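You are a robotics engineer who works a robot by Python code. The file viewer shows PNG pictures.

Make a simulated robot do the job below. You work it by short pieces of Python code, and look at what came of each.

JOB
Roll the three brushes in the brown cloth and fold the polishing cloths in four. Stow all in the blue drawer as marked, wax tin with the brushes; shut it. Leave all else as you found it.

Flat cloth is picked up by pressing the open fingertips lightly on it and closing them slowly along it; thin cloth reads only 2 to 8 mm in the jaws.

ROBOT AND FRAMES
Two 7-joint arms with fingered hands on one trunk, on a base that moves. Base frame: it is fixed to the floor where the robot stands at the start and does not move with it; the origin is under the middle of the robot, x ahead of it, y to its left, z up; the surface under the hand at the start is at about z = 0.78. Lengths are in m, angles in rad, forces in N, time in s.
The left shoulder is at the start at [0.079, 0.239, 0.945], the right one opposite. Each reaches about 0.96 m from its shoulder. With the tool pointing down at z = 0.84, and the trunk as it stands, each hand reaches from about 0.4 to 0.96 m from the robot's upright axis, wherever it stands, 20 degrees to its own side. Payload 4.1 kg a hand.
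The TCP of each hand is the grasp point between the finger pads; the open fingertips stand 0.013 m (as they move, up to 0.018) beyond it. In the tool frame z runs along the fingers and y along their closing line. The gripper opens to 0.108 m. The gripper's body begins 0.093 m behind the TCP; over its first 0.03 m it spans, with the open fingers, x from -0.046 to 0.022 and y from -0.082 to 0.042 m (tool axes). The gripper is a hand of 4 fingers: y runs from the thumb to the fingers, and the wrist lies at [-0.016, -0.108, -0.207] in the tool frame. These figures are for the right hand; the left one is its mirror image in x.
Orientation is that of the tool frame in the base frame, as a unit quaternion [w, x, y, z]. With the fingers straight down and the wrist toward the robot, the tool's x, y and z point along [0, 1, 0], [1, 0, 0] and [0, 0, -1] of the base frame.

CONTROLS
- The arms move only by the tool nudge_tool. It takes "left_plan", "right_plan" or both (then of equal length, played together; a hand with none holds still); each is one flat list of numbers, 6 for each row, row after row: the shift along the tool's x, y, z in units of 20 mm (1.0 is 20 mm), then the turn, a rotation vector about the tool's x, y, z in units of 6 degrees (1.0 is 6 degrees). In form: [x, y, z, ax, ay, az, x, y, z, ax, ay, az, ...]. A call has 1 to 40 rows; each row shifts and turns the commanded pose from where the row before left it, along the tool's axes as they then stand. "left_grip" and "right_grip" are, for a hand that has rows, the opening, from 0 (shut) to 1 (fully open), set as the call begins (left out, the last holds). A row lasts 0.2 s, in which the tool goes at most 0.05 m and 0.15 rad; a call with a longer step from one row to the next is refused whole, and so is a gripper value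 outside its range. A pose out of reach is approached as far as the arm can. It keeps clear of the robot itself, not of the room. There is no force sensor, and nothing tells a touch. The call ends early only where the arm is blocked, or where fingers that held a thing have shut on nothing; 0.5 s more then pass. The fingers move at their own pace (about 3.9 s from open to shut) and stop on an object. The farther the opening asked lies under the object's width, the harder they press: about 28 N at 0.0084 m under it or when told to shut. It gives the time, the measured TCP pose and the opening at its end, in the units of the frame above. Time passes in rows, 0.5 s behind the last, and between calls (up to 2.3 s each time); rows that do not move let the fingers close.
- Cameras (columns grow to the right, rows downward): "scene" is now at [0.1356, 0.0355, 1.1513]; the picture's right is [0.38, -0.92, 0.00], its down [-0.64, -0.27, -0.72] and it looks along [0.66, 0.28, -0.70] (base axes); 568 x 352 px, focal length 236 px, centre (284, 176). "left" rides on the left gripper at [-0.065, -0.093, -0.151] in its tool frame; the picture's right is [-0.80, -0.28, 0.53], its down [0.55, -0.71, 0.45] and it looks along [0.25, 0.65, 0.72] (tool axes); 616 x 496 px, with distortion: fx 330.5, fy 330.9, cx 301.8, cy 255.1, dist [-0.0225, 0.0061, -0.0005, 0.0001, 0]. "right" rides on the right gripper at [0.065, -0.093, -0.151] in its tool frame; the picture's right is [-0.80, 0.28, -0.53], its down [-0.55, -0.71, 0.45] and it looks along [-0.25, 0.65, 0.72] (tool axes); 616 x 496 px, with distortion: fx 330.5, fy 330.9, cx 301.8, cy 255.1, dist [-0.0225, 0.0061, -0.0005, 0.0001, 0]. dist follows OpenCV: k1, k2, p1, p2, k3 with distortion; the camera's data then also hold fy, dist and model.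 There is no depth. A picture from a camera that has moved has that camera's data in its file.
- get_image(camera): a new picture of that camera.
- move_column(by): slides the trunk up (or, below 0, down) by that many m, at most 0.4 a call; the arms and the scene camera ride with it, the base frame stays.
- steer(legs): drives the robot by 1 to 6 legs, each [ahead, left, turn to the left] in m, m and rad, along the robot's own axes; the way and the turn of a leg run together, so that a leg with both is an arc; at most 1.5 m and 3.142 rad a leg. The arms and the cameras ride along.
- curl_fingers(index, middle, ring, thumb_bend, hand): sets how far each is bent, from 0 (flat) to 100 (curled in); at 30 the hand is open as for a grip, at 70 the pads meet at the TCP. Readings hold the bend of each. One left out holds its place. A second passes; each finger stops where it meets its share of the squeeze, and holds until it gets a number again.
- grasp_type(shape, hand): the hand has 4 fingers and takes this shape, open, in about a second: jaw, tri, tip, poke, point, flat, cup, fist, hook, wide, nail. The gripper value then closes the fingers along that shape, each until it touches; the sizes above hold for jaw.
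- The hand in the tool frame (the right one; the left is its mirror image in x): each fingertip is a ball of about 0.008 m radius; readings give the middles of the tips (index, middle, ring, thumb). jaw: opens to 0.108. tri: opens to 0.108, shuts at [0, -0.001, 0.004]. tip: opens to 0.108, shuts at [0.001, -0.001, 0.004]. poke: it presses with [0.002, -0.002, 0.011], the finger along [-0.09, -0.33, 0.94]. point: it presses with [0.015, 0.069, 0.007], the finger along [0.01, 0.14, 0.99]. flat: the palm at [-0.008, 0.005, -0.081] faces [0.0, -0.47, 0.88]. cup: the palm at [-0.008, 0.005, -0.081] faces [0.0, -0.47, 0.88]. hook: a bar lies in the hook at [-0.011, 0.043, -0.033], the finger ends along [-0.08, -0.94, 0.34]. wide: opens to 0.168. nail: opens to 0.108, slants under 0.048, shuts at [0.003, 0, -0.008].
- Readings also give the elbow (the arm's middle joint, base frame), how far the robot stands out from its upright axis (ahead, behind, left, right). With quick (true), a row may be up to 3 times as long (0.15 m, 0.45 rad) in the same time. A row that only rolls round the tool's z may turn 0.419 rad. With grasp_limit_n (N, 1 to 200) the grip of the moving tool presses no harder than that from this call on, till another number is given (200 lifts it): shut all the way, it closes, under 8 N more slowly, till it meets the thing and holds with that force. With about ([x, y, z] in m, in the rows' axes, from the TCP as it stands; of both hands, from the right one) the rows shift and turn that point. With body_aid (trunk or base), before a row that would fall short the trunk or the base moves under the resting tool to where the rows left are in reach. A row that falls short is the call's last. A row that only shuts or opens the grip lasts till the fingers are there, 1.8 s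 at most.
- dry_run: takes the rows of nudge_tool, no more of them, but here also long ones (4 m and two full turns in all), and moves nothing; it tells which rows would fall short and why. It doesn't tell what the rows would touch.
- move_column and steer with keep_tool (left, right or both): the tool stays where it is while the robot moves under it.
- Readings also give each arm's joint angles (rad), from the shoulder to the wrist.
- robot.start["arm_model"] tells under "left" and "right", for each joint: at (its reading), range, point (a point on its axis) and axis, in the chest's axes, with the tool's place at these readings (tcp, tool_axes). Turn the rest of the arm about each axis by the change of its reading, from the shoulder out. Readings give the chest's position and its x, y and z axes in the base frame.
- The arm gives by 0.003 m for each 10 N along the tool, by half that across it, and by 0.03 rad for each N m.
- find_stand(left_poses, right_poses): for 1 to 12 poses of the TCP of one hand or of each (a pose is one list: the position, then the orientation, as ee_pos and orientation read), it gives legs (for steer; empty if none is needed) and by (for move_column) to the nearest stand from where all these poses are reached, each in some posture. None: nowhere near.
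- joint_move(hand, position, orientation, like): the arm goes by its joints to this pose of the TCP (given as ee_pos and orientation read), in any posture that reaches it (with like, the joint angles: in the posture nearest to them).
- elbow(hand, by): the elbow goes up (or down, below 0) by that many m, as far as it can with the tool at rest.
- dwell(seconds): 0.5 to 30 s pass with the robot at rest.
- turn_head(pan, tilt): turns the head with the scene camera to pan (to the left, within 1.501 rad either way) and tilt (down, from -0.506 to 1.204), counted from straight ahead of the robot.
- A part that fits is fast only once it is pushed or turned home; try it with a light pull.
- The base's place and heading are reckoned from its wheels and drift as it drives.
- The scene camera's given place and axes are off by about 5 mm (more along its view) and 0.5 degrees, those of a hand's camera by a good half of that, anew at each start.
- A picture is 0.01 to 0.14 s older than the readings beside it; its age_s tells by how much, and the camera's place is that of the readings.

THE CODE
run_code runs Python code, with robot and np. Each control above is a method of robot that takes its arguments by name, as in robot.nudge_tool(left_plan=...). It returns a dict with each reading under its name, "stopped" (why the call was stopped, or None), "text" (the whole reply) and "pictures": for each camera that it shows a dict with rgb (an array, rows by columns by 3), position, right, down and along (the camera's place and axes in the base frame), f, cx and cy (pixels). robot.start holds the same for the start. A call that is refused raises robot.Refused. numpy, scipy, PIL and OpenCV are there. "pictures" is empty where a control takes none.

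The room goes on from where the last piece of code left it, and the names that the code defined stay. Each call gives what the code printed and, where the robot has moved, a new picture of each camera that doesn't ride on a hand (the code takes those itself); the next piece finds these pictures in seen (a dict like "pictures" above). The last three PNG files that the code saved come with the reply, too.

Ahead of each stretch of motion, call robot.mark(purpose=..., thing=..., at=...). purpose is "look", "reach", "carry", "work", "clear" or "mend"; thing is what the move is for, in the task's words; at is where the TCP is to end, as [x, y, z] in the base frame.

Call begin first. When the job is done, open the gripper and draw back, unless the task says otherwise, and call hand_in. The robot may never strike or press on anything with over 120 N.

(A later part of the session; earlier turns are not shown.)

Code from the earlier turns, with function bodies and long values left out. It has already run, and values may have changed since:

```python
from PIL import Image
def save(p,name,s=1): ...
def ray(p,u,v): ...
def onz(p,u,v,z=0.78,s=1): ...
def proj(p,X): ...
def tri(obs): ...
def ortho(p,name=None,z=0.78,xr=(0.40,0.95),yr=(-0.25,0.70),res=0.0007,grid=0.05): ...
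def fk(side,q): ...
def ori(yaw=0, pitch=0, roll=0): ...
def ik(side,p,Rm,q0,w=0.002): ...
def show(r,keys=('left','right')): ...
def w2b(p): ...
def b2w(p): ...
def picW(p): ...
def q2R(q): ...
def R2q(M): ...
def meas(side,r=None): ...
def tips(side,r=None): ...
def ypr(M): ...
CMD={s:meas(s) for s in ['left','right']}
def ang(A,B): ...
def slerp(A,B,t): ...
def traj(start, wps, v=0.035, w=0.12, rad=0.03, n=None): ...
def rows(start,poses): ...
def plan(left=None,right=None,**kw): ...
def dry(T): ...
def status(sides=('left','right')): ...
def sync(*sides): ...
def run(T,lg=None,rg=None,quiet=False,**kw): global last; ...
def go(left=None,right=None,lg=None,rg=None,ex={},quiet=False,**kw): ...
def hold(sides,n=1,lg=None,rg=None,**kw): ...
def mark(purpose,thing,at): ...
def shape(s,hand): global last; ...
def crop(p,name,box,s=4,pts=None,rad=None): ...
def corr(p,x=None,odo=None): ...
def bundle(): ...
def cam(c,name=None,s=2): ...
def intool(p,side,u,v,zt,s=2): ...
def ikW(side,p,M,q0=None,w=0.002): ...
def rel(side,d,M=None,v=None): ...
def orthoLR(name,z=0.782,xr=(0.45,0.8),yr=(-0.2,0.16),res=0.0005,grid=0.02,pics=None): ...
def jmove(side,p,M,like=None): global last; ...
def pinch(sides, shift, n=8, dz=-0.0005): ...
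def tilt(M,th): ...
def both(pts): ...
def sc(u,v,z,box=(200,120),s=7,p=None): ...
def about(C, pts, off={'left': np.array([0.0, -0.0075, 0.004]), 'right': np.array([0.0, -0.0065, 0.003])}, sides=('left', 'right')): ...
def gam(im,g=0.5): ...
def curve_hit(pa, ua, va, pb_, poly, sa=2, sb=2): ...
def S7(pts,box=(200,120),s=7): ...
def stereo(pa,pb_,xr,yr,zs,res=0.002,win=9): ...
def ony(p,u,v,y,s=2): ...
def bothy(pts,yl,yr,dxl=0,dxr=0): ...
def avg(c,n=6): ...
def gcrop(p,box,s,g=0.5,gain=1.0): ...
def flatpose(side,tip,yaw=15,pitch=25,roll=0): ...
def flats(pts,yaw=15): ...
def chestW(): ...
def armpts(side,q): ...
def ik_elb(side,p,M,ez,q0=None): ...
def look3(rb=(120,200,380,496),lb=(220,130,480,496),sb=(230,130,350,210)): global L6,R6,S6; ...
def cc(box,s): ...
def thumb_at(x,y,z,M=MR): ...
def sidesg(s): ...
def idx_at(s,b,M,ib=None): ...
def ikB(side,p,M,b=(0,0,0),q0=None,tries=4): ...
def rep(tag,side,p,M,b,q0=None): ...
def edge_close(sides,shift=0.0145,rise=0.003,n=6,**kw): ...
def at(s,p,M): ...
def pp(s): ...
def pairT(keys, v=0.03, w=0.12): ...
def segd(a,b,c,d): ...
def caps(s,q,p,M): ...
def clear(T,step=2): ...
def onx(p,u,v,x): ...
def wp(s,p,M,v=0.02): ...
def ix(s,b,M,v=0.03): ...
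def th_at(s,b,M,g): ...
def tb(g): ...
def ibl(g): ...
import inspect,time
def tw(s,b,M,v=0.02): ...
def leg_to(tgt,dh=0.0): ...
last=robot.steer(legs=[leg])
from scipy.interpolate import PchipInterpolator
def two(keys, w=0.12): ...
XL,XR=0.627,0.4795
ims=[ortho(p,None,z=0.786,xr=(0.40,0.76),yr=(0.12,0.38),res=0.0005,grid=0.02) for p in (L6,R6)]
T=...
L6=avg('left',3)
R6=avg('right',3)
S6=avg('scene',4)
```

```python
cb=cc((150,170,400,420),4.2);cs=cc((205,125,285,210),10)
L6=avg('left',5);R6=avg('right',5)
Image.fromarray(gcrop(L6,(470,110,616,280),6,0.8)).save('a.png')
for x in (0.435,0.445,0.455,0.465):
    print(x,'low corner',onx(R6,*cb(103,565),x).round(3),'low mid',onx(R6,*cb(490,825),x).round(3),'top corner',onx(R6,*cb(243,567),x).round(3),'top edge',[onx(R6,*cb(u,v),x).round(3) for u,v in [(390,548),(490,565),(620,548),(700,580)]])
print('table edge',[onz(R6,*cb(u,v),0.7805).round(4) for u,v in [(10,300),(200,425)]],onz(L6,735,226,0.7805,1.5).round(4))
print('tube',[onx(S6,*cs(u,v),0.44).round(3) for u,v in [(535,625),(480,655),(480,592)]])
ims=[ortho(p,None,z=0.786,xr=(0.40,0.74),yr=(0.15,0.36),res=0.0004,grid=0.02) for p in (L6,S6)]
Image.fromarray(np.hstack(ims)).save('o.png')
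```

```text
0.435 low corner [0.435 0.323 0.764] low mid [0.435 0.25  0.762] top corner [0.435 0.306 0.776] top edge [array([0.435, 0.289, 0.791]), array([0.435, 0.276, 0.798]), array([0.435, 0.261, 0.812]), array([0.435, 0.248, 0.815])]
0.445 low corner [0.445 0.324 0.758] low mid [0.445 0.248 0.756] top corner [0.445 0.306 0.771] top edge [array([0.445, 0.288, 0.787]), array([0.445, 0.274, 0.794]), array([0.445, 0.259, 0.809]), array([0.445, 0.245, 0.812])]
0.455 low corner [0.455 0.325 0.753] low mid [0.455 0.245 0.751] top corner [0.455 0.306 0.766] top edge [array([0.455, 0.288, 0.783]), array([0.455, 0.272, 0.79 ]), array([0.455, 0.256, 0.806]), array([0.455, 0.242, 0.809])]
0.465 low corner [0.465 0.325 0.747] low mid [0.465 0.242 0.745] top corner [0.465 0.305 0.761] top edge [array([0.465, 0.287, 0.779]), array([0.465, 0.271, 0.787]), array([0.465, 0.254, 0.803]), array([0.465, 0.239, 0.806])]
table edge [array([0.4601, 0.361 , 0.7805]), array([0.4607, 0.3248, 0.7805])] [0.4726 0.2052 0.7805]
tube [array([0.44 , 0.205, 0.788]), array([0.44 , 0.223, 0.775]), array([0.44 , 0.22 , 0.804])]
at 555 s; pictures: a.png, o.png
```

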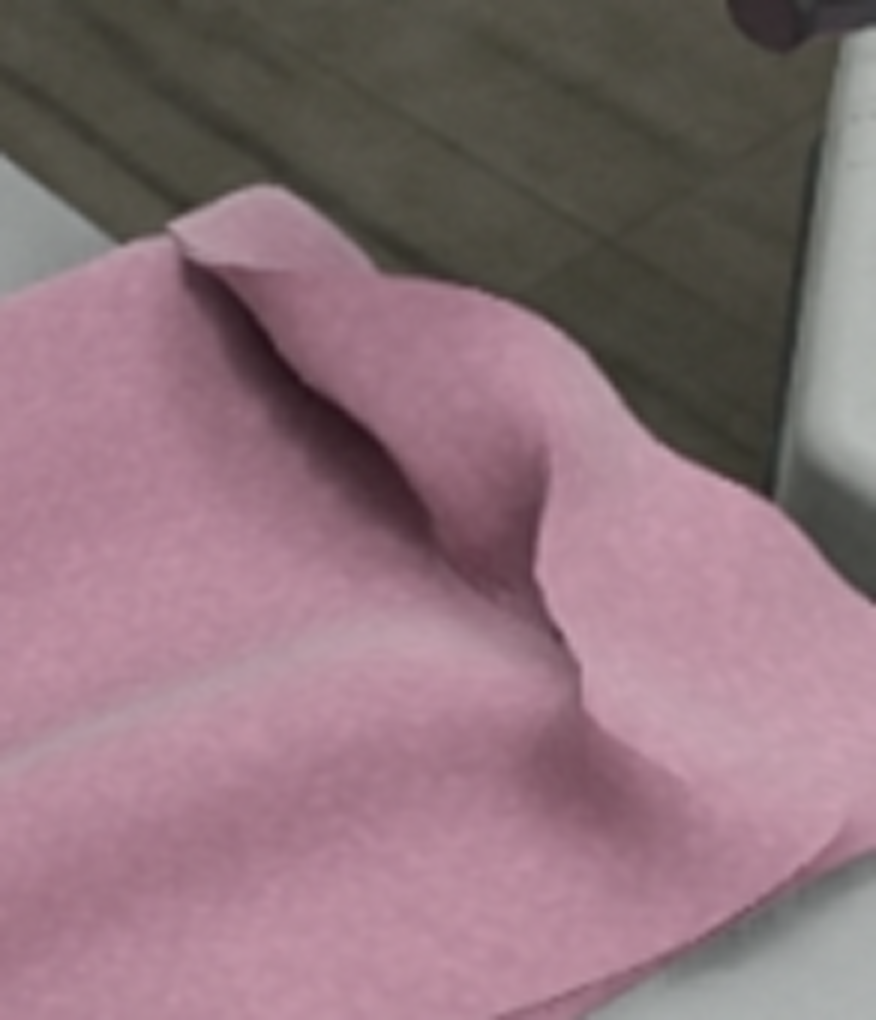

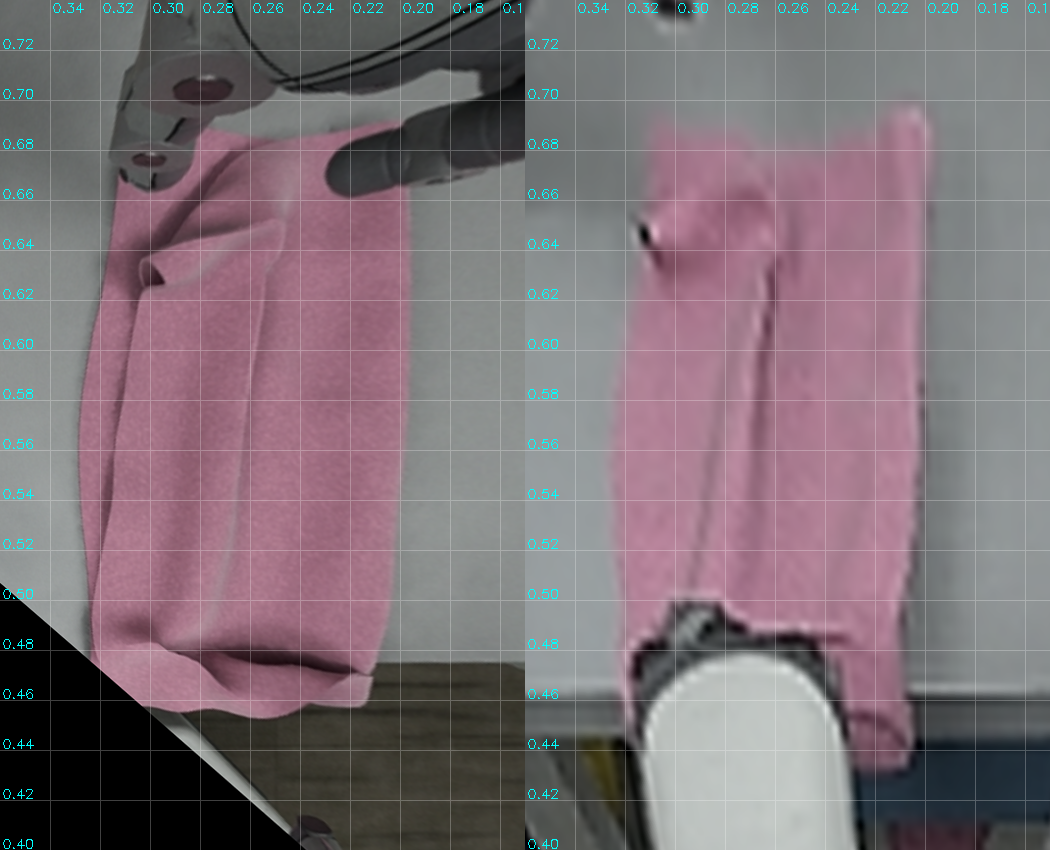

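```python
sync('right')
M3=ori(7,56);g=0.58;yy=0.262
mark('reach','pink polishing cloth',at('right',(0.4545,yy+0.002,0.788),M3))
T=plan(right=[(th_at('right',(0.403,yy-0.004,0.741),M3,g),M3,0.02),(th_at('right',(0.425,yy-0.002,0.736),M3,g),M3,0.015),(th_at('right',(0.456,yy,0.737),M3,g),M3,0.01)],rad=0.008)
dry(T)
print([ (p+M@np.array([0,0.0085+0.054*g,0.004])).round(3) for p,M in T['right']])
```

```text
DRY 8 rows: every row is in reach
right fingertips at the last pose, as now bent (base frame): [[0.559, 0.511, 0.795], [0.498, 0.489, 0.797], [0.492, 0.469, 0.799], [0.526, 0.501, 0.745]]
[array([0.441, 0.264, 0.826]), array([0.444, 0.265, 0.816]), array([0.45 , 0.266, 0.807]), array([0.462, 0.267, 0.803]), array([0.474, 0.268, 0.802]), array([0.483, 0.268, 0.802]), array([0.492, 0.269, 0.802]), array([0.501, 0.27 , 0.802])]
at 555 s; pictures: scene
```

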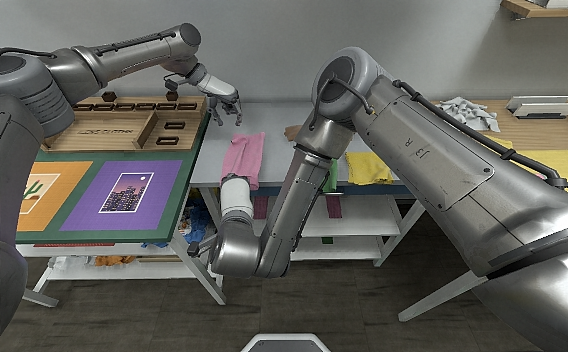

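```python
g=0.85
T=plan(right=[(th_at('right',(0.398,yy-0.004,0.755),M3,0.7),M3,0.012),(th_at('right',(0.408,yy-0.003,0.742),M3,g),M3,0.008),(th_at('right',(0.43,yy-0.002,0.740),M3,g),M3,0.012),(th_at('right',(0.455,yy,0.740),M3,g),M3,0.01)],rad=0.008)
print(len(T['right']));dry(T);run(T,rg=g);print(tips('right').round(4),last['right_fingertips'])
R6=avg('right',3);L6=avg('left',3);Image.fromarray(gcrop(R6,(130,190,400,470),3.6,0.8)).save('b.png');Image.fromarray(gcrop(L6,(450,80,616,280),5,0.8)).save('a.png')
```

```text
9
DRY 9 rows: every row is in reach
right fingertips at the last pose, as now bent (base frame): [[0.566, 0.512, 0.81], [0.505, 0.49, 0.813], [0.499, 0.471, 0.814], [0.533, 0.502, 0.76]]
t 559.0 stopped None chest z 1.1226
  right [0.4834 0.2672 0.7868] [ 7.  56.1 -0. ] err mm [ 0.9 -0.2  0. ] deg 0.1 w 0.0922 tip bend [36.0, 93.0, 95.0, 35.0] tipz [0.8282 0.8116 0.8133 0.74  ] q [ 0.8   0.17 -1.56  1.5  -0.87 -1.49  1.83] elb [ 0.24 -0.11  0.86]
[[0.5158 0.2712 0.8282]
 [0.4397 0.2529 0.8116]
 [0.4325 0.2343 0.8133]
 [0.4566 0.2581 0.74  ]] [[0.0001, 0.0526, 0.004], [-0.0089, -0.0046, -0.0513], [-0.0265, -0.0084, -0.0601], [-0.0058, -0.0543, 0.0031]]
at 559 s; pictures: scene, b.png, a.png
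```

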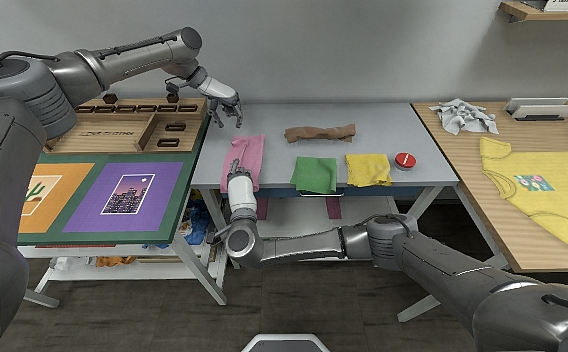

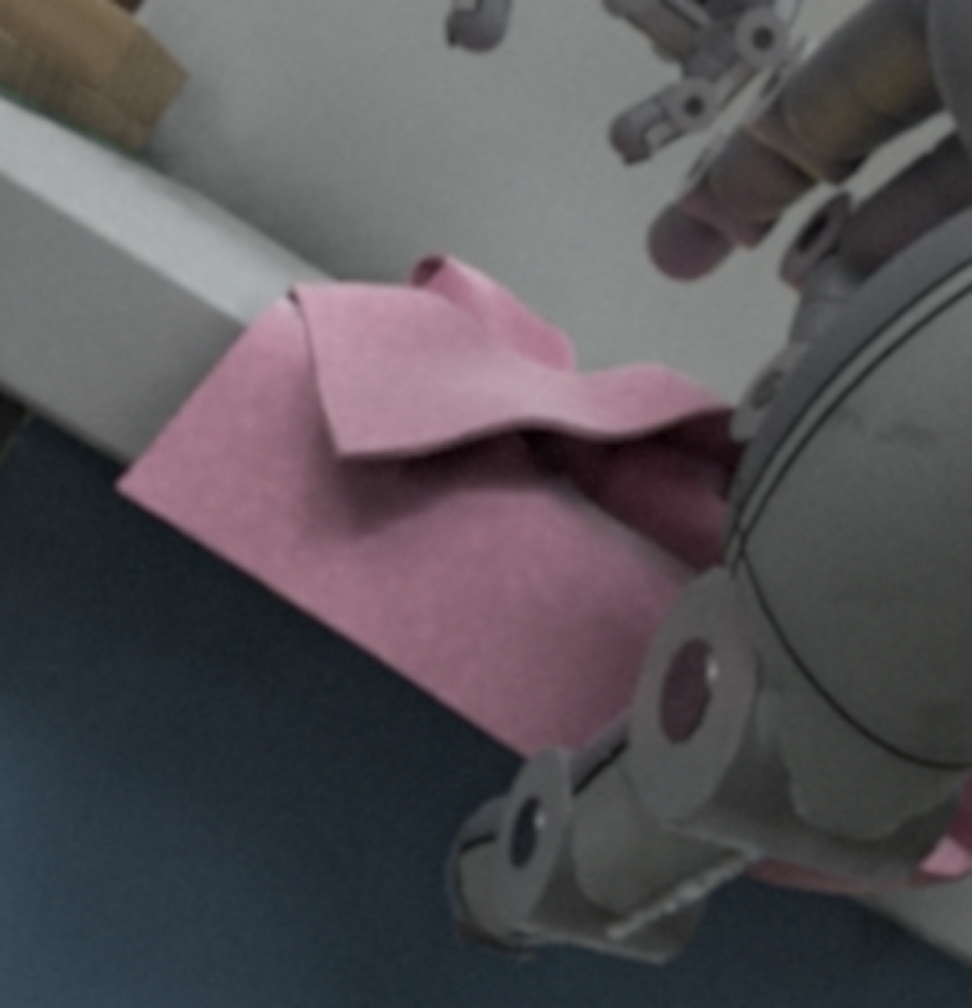

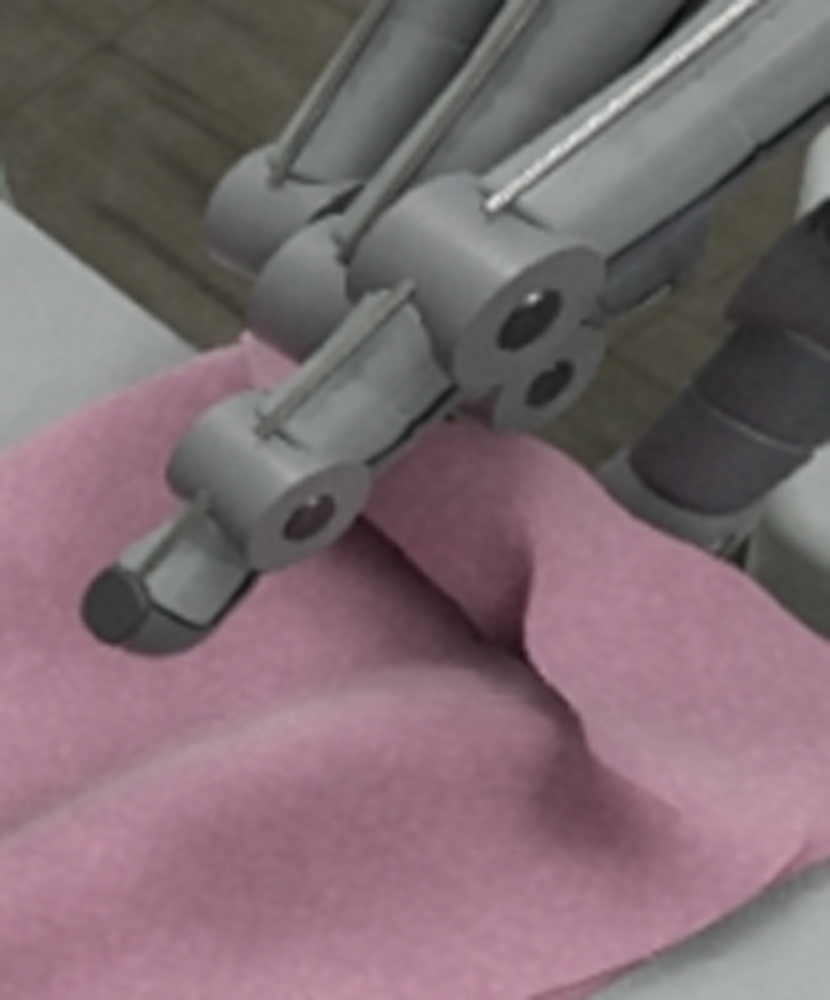

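```python
P0=CMD['right'][0].copy();P1=th_at('right',(0.4555,yy,0.747),M3,0.55);P2=th_at('right',(0.4515,yy+0.001,0.762),M3,0.24);P3=at('right',(0.4545,yy+0.002,0.788),M3)
f=PchipInterpolator([0,6,12,17],np.array([P0,P1,P2,P3]))
T={'right':[(f(i),M3) for i in range(1,18)]};T['right']+=[T['right'][-1]]*2
run(T,rg=0);print(tips('right')[[0,3]].round(4),last['right_fingertips'])
R6=avg('right',3);L6=avg('left',3);Image.fromarray(gcrop(R6,(130,190,400,470),3.6,0.8)).save('b.png');Image.fromarray(gcrop(L6,(450,80,616,280),5,0.8)).save('a.png')
```

```text
t 563.3 stopped None chest z 1.1227
  right [0.4534 0.2623 0.7933] [ 7.1 56.1 -0.1] err mm [0.8 0.  0.3] deg 0.2 w 0.0 tip bend [70.0, 94.0, 96.0, 70.0] tipz [0.7926 0.8188 0.8218 0.7797] q [ 0.77  0.18 -1.58  1.58 -0.89 -1.55  1.78] elb [ 0.23 -0.11  0.85]
[[0.4584 0.265  0.7926]
 [0.4495 0.2616 0.7797]] [[0.0021, 0.0024, 0.0048], [-0.009, -0.0038, -0.0515], [-0.0275, -0.0069, -0.0614], [-0.0002, -0.0135, 0.0043]]
at 563 s; pictures: scene, b.png, a.png
```

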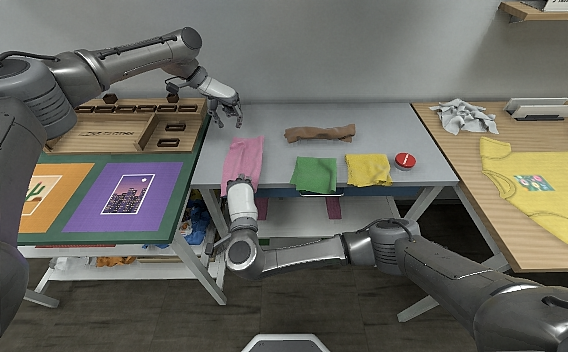

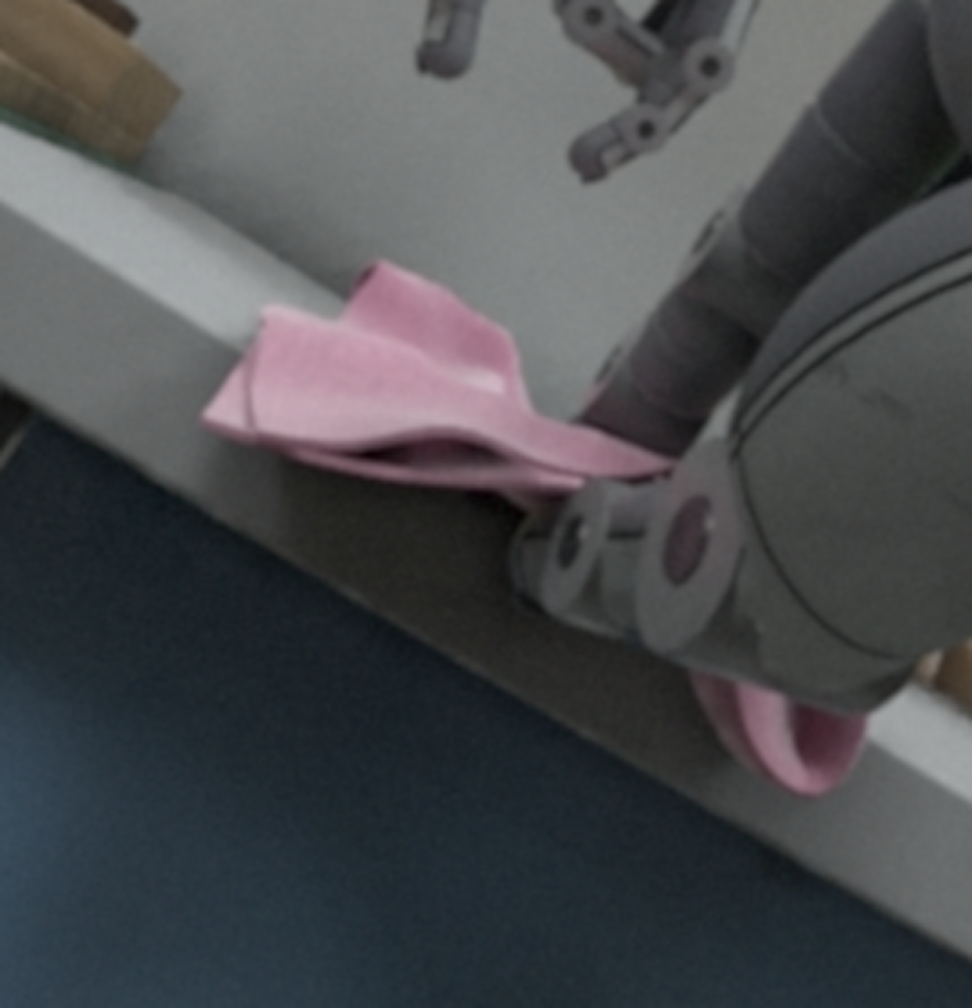

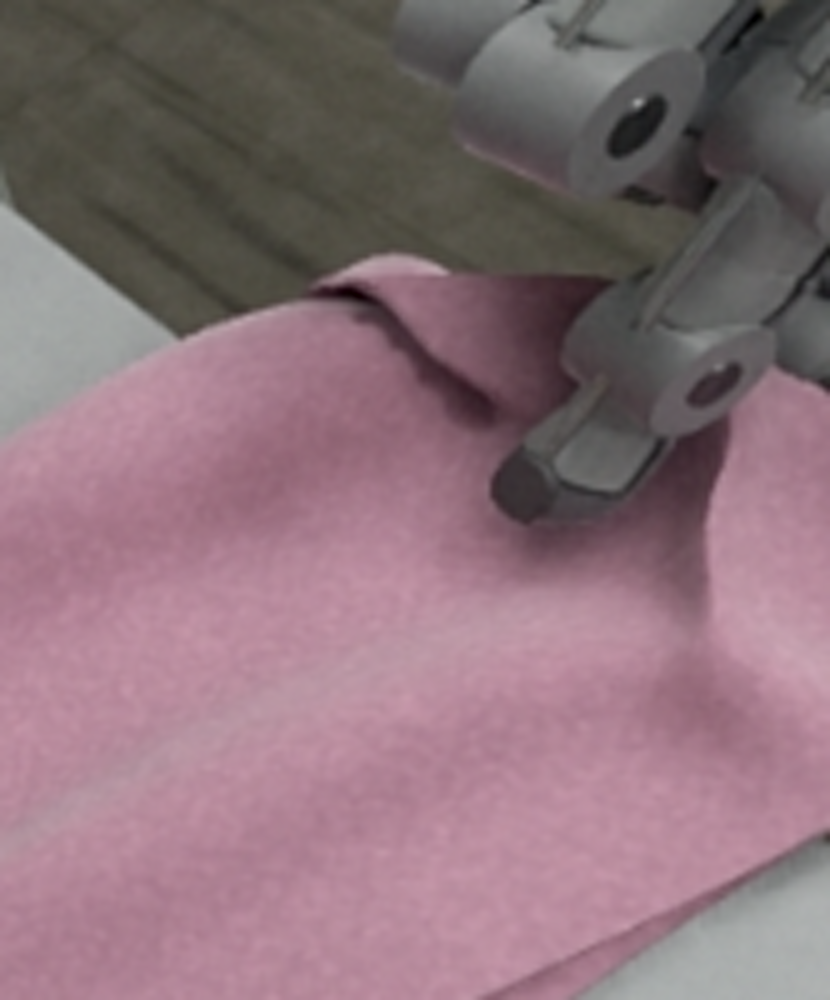

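```python
y0=0.245
sync('left')
T=plan(right=[wp('right',(0.460,0.264,0.805),ori(7,54),0.008),wp('right',(0.505,0.26,0.90),ori(4,35),0.024),wp('right',(0.53,0.252,1.0),ori(2,16),0.026),wp('right',(0.515,y0,1.055),ori(2,4),0.02),wp('right',(0.435,y0,1.05),ori(2,-5),0.016)],left=[((0.62,0.37,0.90),ori(-86,0)),((0.56,0.44,0.915),ori(-78,0))],rad=0.03)
dry(T);clear(T,3)
```

```text
DRY 19 rows: every row is in reach
left fingertips at the last pose, as now bent (base frame): [[0.617, 0.661, 0.911], [0.617, 0.694, 0.966], [0.633, 0.703, 0.975], [0.603, 0.714, 0.912]]
right fingertips at the last pose, as now bent (base frame): [[0.505, 0.483, 1.051], [0.505, 0.472, 1.109], [0.504, 0.454, 1.118], [0.491, 0.479, 1.052]]
0 gap 0.162 fing-fing err 0.0 0.0 elb [0.33 0.53 1.08] [ 0.14 -0.1   0.78]
3 gap 0.142 fing-fing err 0.0 0.0 elb [0.32 0.55 1.08] [ 0.16 -0.08  0.79]
6 gap 0.117 fing-fing err 0.0 0.0 elb [0.3  0.57 1.09] [ 0.22 -0.06  0.84]
9 gap 0.110 hand-fing err 0.0 0.0 elb [0.29 0.59 1.09] [ 0.34 -0.09  0.99]
12 gap 0.124 hand-fing err 0.0 0.1 elb [0.27 0.62 1.09] [ 0.36 -0.12  1.22]
15 gap 0.157 hand-fing err 0.0 0.0 elb [0.25 0.64 1.1 ] [ 0.32 -0.11  1.32]
18 gap 0.187 hand-fing err 0.0 0.0 elb [0.23 0.66 1.1 ] [ 0.31 -0.11  1.34]
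18 gap 0.187 hand-fing err 0.0 0.0 elb [0.23 0.66 1.1 ] [ 0.31 -0.11  1.34]
at 563 s; pictures: scene
```

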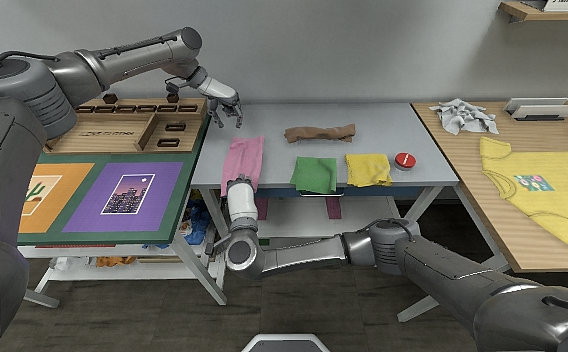

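```python
mark('work','pink polishing cloth',T['right'][-1][0]);run(T)
time.sleep(1.5)
L6=avg('left',2);R6=avg('right',3);S6=avg('scene',4)
Image.fromarray(gcrop(S6,(190,70,310,210),7,0.8)).save('c.png')
Image.fromarray(gcrop(R6,(110,220,400,496),3.5,0.8)).save('b.png');save(L6,'L.png',1.5)
```

```text
t 567.7 stopped None chest z 1.1225
  left [0.5595 0.4399 0.9146] [-78.3  -0.2   0. ] err mm [-0.5 -0.1 -0.4] deg 0.3 w 0.0384 tip bend [55.0, 93.0, 95.0, 55.0] tipz [0.911  0.9653 0.9746 0.9118] q [ 1.41  1.25 -1.39  1.55  2.24 -1.02 -0.96] elb [0.23 0.65 1.19]
  right [0.4379 0.2433 1.0547] [ 2.  -4.6  0. ] err mm [-0.6 -0.3  0.5] deg 0.4 w 0.0 tip bend [70.0, 100.0, 100.0, 69.0] tipz [1.0504 1.1176 1.1257 1.0513] q [ 1.53  0.34 -0.97  1.96  1.07 -1.97  1.67] elb [ 0.36 -0.1   1.14]
at 570 s; pictures: scene, c.png, b.png, L.png
```

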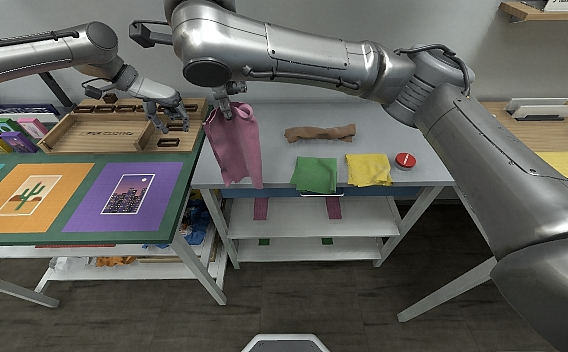

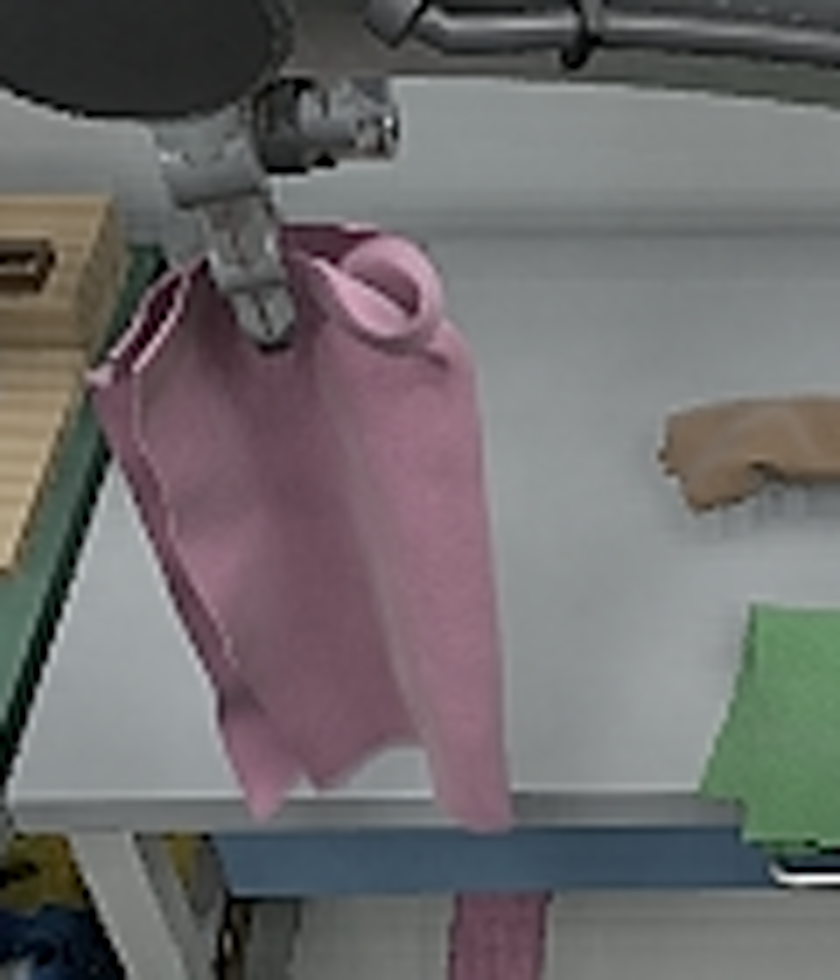

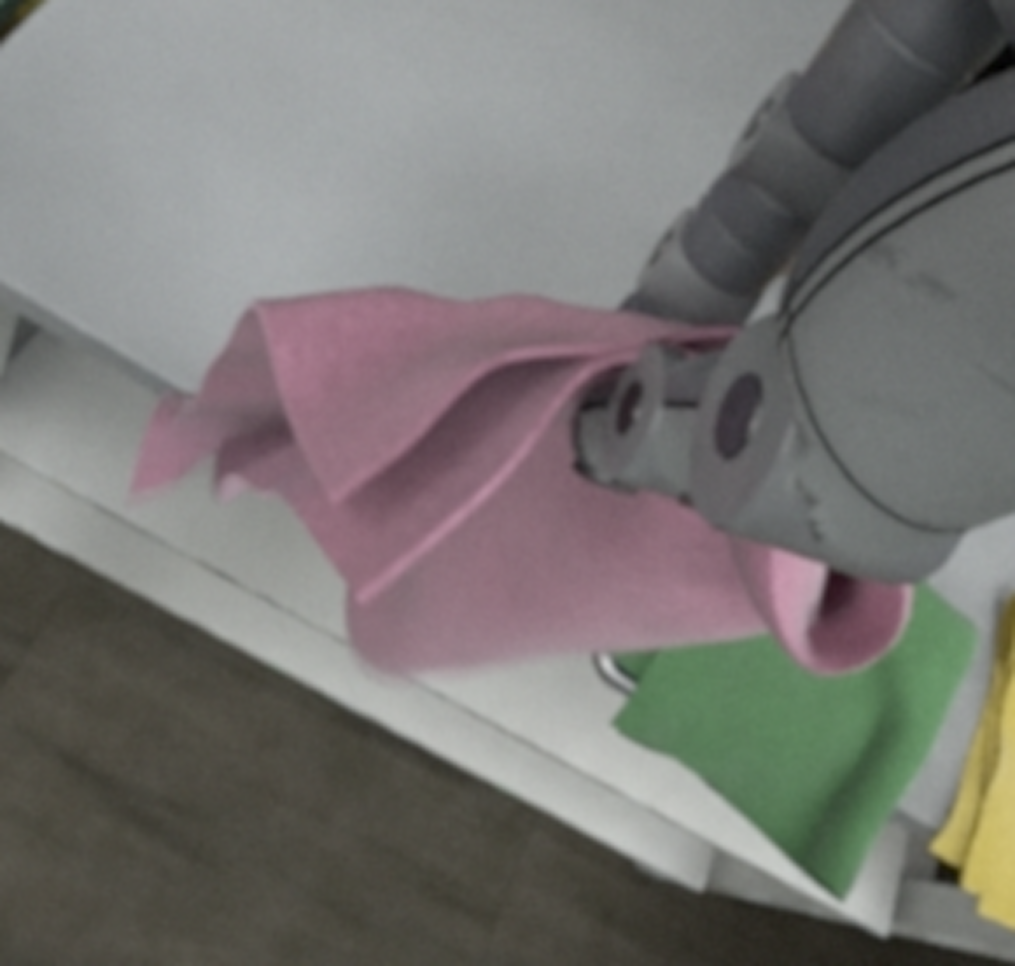

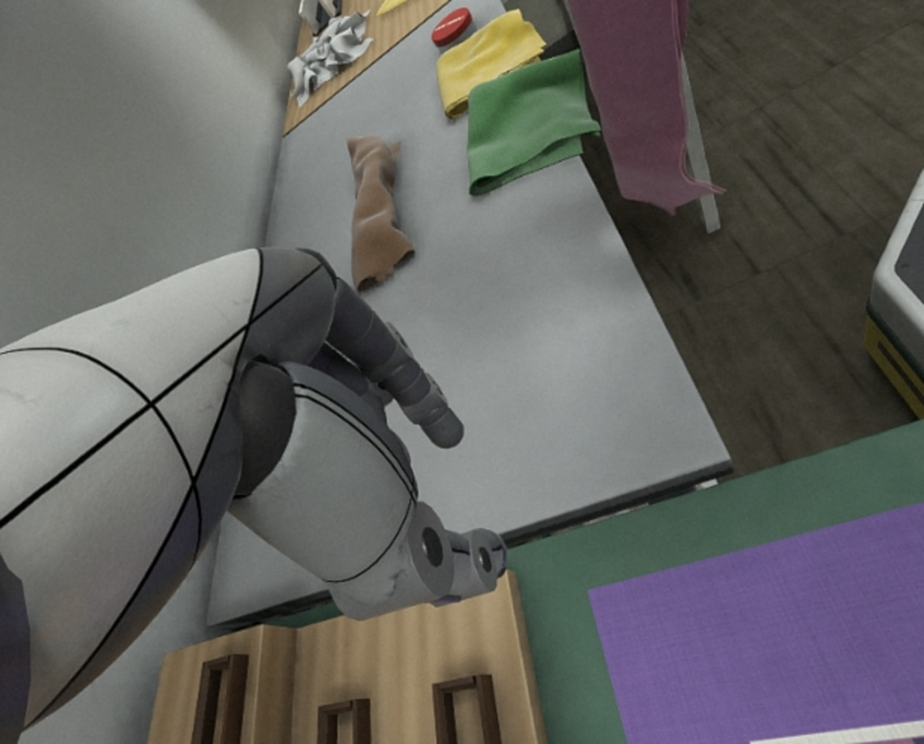

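```python
time.sleep(2)
L6=avg('left',3);R6=avg('right',3);S6=avg('scene',4)
Image.fromarray(gcrop(S6,(200,150,280,200),12,0.8)).save('c.png')
Image.fromarray(gcrop(R6,(130,290,270,430),6,0.8)).save('b.png');Image.fromarray(gcrop(L6,(370,0,520,170),6,0.6)).save('a.png')
```

```text
at 571 s; pictures: c.png, b.png, a.png
```

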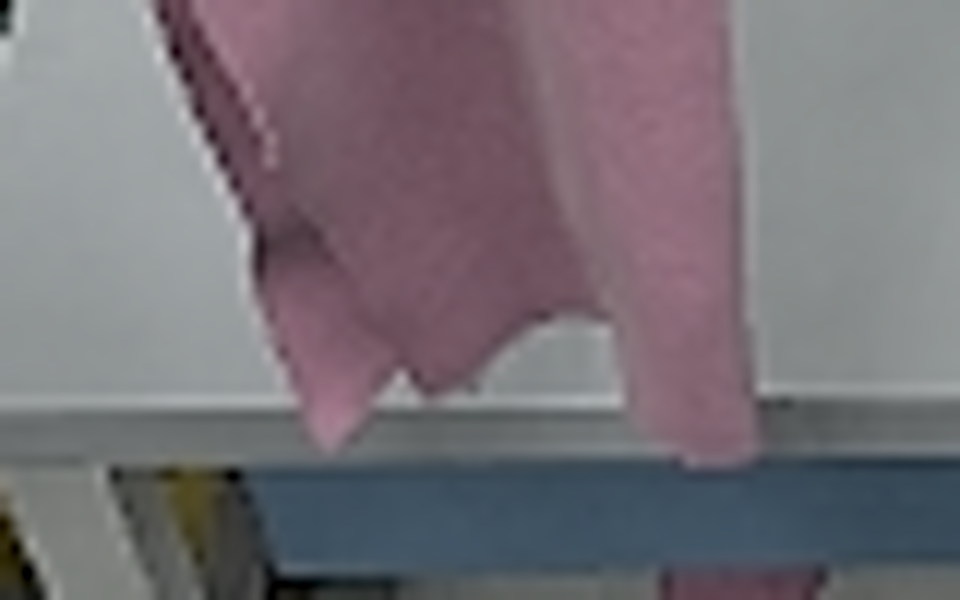

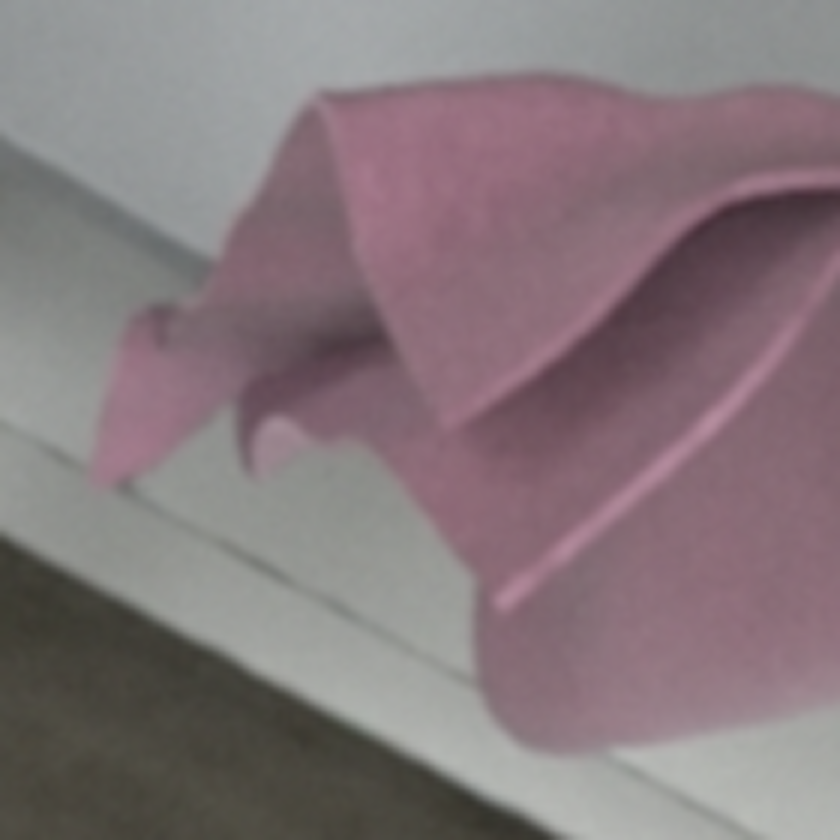

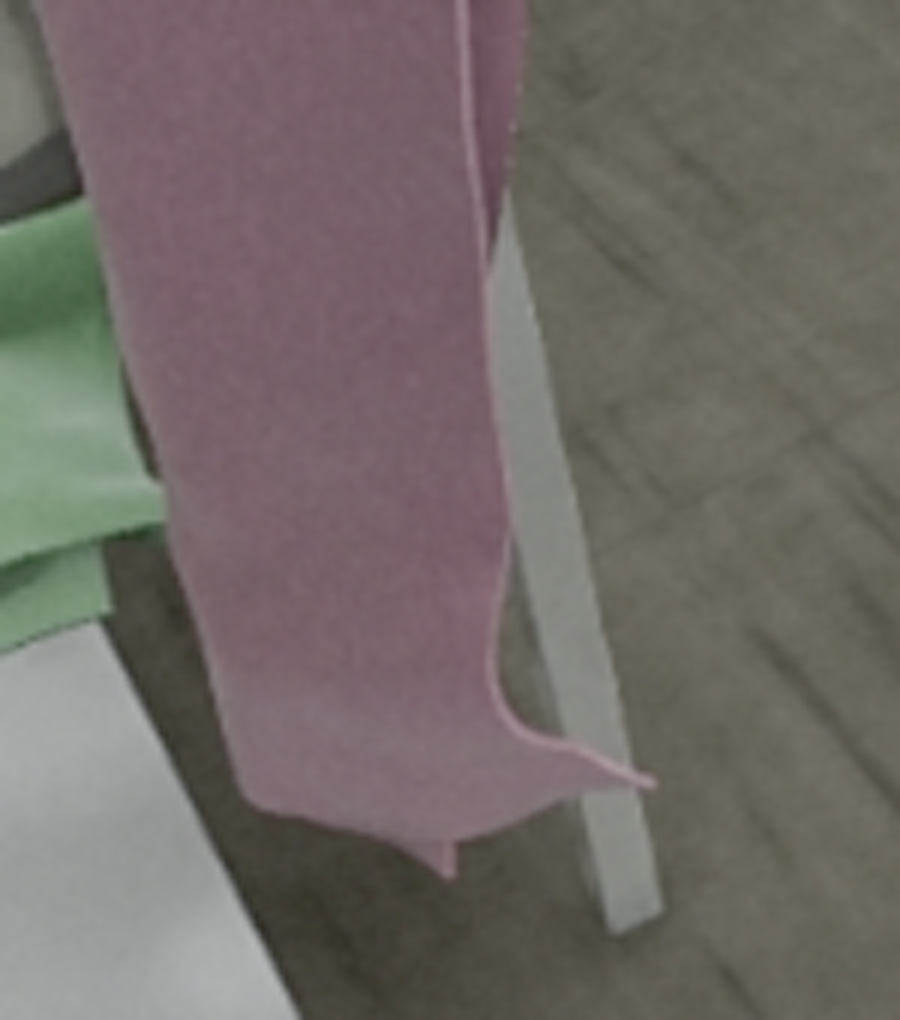

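```python
cs=cc((200,150,280,200),12);cb=cc((130,290,270,430),6);ca=cc((370,0,520,170),6)
print('outer corner',tri([(S6,*cs(330,455),1),(R6,*cb(92,488),1),(L6,*ca(655,783),1)]))
print('inner corner',tri([(S6,*cs(428,400),1),(R6,*cb(255,478),1),(L6,*ca(450,880),1)]))
print('tube end',tri([(S6,*cs(720,468),1),(R6,*cb(520,742),1)]))
for x in (0.435,0.445,0.455): print(x,'mid',onx(S6,*cs(575,316),x).round(3))
print('held corners',tri([(R6,*cb(450,430),1),(S6,190+88/7,70+378/7,1)]),tri([(R6,*cb(500,608),1),(S6,190+138/7,70+385/7,1)]))
print('edge',[onz(L6,u,v,0.7805,1.5).round(3) for u,v in [(600,195),(660,315),(728,458)]],onz(R6,*cb(100,200),0.7805).round(3))
print(pp('right'))
```

```text
outer corner (array([0.4151, 0.2859, 0.8269]), [0.0003, 0.0007, 0.0005])
inner corner (array([0.438 , 0.2663, 0.8123]), [0.0046, 0.0078, 0.0048])
tube end (array([0.4133, 0.1983, 0.8225]), [0.0007, 0.0007])
0.435 mid [0.435 0.229 0.851]
0.445 mid [0.445 0.231 0.84 ]
0.455 mid [0.455 0.234 0.828]
held corners (array([0.3918, 0.2824, 1.0568]), [0.0042, 0.0042]) (array([0.3852, 0.2702, 1.057 ]), [0.0009, 0.0009])
edge [array([0.47 , 0.179, 0.78 ]), array([0.47 , 0.312, 0.78 ]), array([0.471, 0.415, 0.78 ])] [0.467 0.314 0.78 ]
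[0.435 0.245 1.05 ]
at 571 s; pictures: none, as the robot has not moved
```

```python
T=plan(right=[wp('right',(0.426,y0,1.035),ori(2,-6),0.012),wp('right',(0.428,y0,0.992),ori(2,-6),0.013),wp('right',(0.470,y0,0.985),ori(2,-3),0.013),wp('right',(0.506,y0,0.968),ori(2,0),0.014),wp('right',(0.556,y0,0.938),ori(2,5),0.015)],rad=0.012)
dry(T)
mark('work','pink polishing cloth',T['right'][-1][0]);run(T)
L6=avg('left',2);R6=avg('right',3);S6=avg('scene',4)
Image.fromarray(gcrop(S6,(200,110,300,210),8,0.8)).save('c.png')
Image.fromarray(gcrop(R6,(20,220,400,496),2.8,0.8)).save('b.png');Image.fromarray(gcrop(L6,(300,0,520,220),4.5,0.7)).save('a.png')
```

```text
DRY 15 rows: every row is in reach
right fingertips at the last pose, as now bent (base frame): [[0.627, 0.494, 0.94], [0.616, 0.481, 1.006], [0.616, 0.463, 1.014], [0.613, 0.491, 0.939]]
t 574.4 stopped None chest z 1.122
  right [0.5588 0.2444 0.943 ] [ 2.3  5.1 -0.2] err mm [0.1 0.8 0.3] deg 0.4 w 0.0 tip bend [70.0, 100.0, 100.0, 70.0] tipz [0.9392 1.0055 1.0132 0.9379] q [ 1.5   0.39 -1.34  1.72  0.77 -1.53  1.62] elb [ 0.36 -0.11  1.12]
at 574 s; pictures: scene, c.png, b.png, a.png
```

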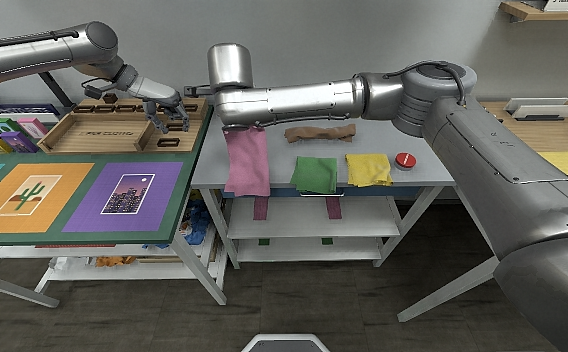

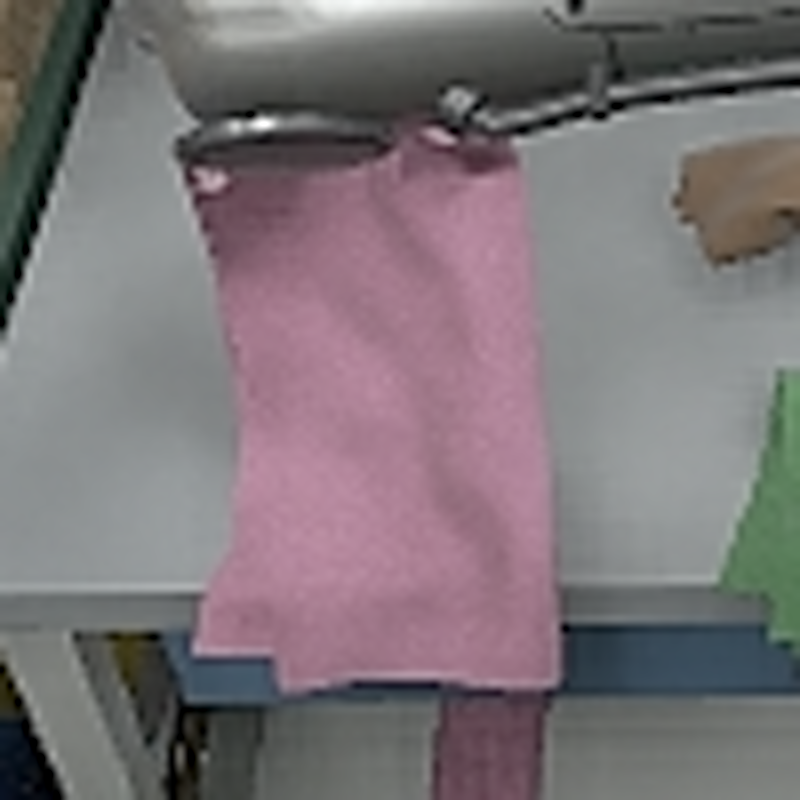

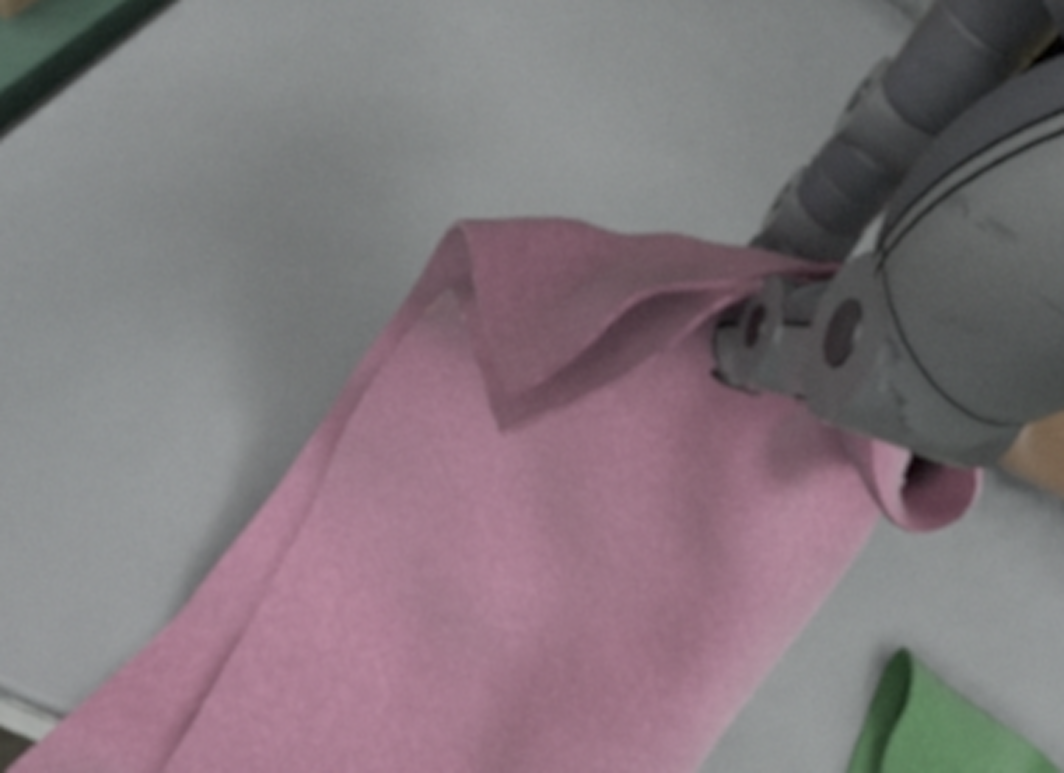

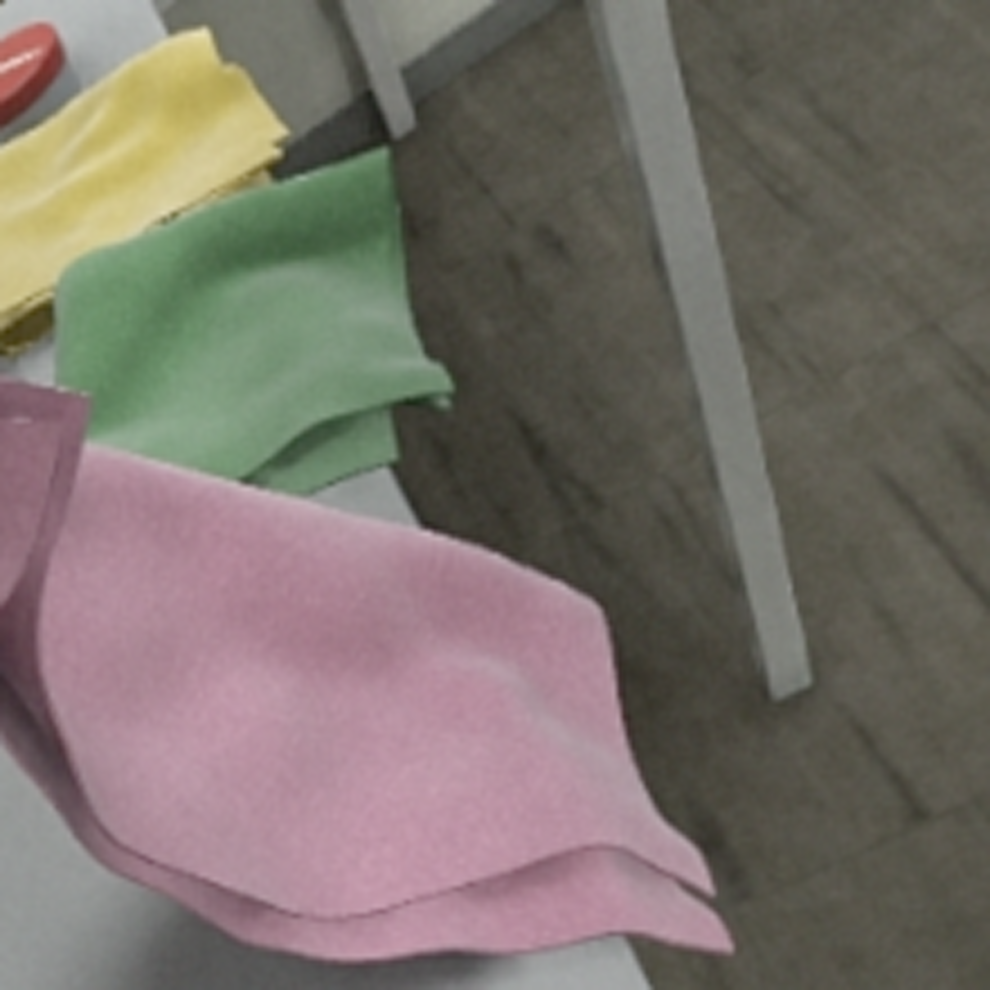

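```python
cs=cc((200,110,300,210),8);ca=cc((300,0,520,220),4.5);cb=cc((20,220,400,496),2.8)
print('outer corner',tri([(S6,*cs(192,655),1),(L6,*ca(735,955),1)]))
print('inner corner',tri([(S6,*cs(280,695),1),(L6,*ca(716,897),1)]))
print('tube end',tri([(S6,*cs(558,688),1),(L6,*ca(598,604),1)]))
print('held outer',tri([(R6,*cb(503,432),1),(L6,*ca(90,395),1)]))
ims=[ortho(p,None,z=0.784,xr=(0.40,0.64),yr=(0.12,0.36),res=0.0004,grid=0.02) for p in (L6,S6)]
Image.fromarray(np.hstack(ims)).save('o.png')
```

```text
outer corner (array([0.451 , 0.3132, 0.7629]), [0.0003, 0.0003])
inner corner (array([0.4466, 0.2825, 0.7432]), [0.0006, 0.0006])
tube end (array([0.4397, 0.1771, 0.7504]), [0.0029, 0.0029])
held outer (array([0.5101, 0.2787, 0.9362]), [0.0002, 0.0002])
at 574 s; pictures: o.png
```

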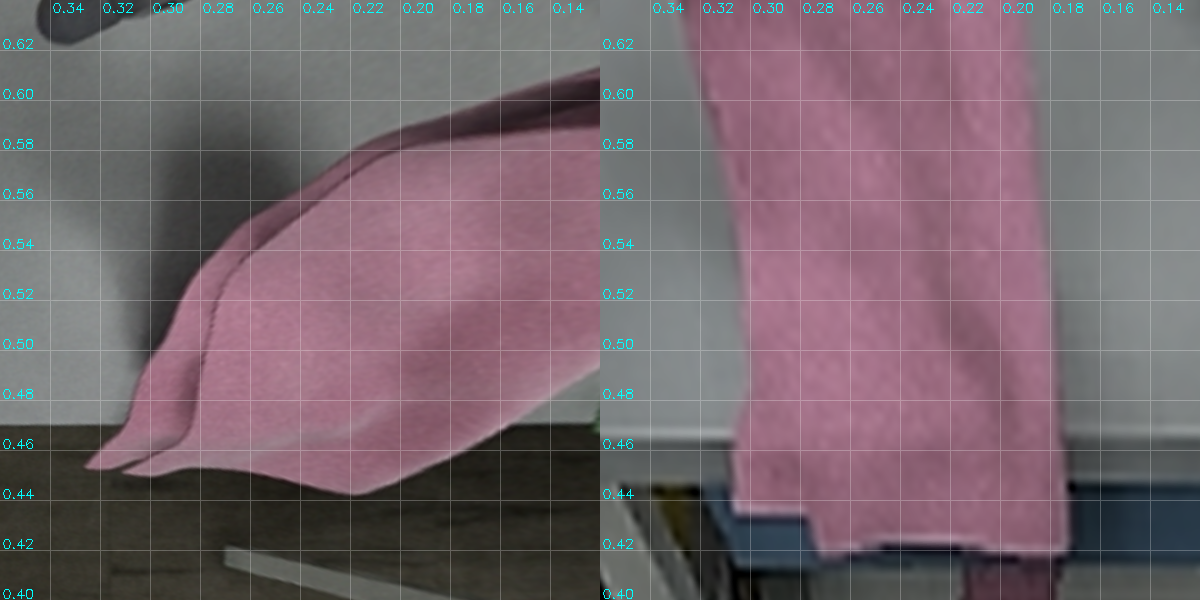

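```python
T=plan(right=[wp('right',(0.605,y0-0.002,0.882),ori(2,9),0.016),wp('right',(0.640,y0-0.004,0.848),ori(2,12),0.014),wp('right',(0.662,y0-0.005,0.838),ori(2,14),0.008)],rad=0.02)
dry(T)
mark('work','pink polishing cloth',T['right'][-1][0]);run(T)
L6=avg('left',3);R6=avg('right',2);S6=avg('scene',4)
Image.fromarray(gcrop(S6,(200,110,300,210),8,0.8)).save('c.png')
save(R6,'R.png',1.5);Image.fromarray(gcrop(L6,(200,60,520,260),3.5,0.7)).save('a.png')
```

```text
DRY 12 rows: every row is in reach
right fingertips at the last pose, as now bent (base frame): [[0.733, 0.498, 0.841], [0.712, 0.485, 0.905], [0.711, 0.466, 0.912], [0.72, 0.496, 0.838]]
t 577.5 stopped None chest z 1.1223
  right [0.6648 0.2398 0.844 ] [ 2.2 14.1 -0.2] err mm [0.9 1.2 0.9] deg 0.3 w 0.0 tip bend [70.0, 100.0, 100.0, 70.0] tipz [0.8407 0.9044 0.9115 0.8375] q [ 1.37  0.27 -1.48  1.32  0.49 -1.19  1.59] elb [ 0.35 -0.09  1.06]
at 578 s; pictures: scene, c.png, R.png, a.png
```

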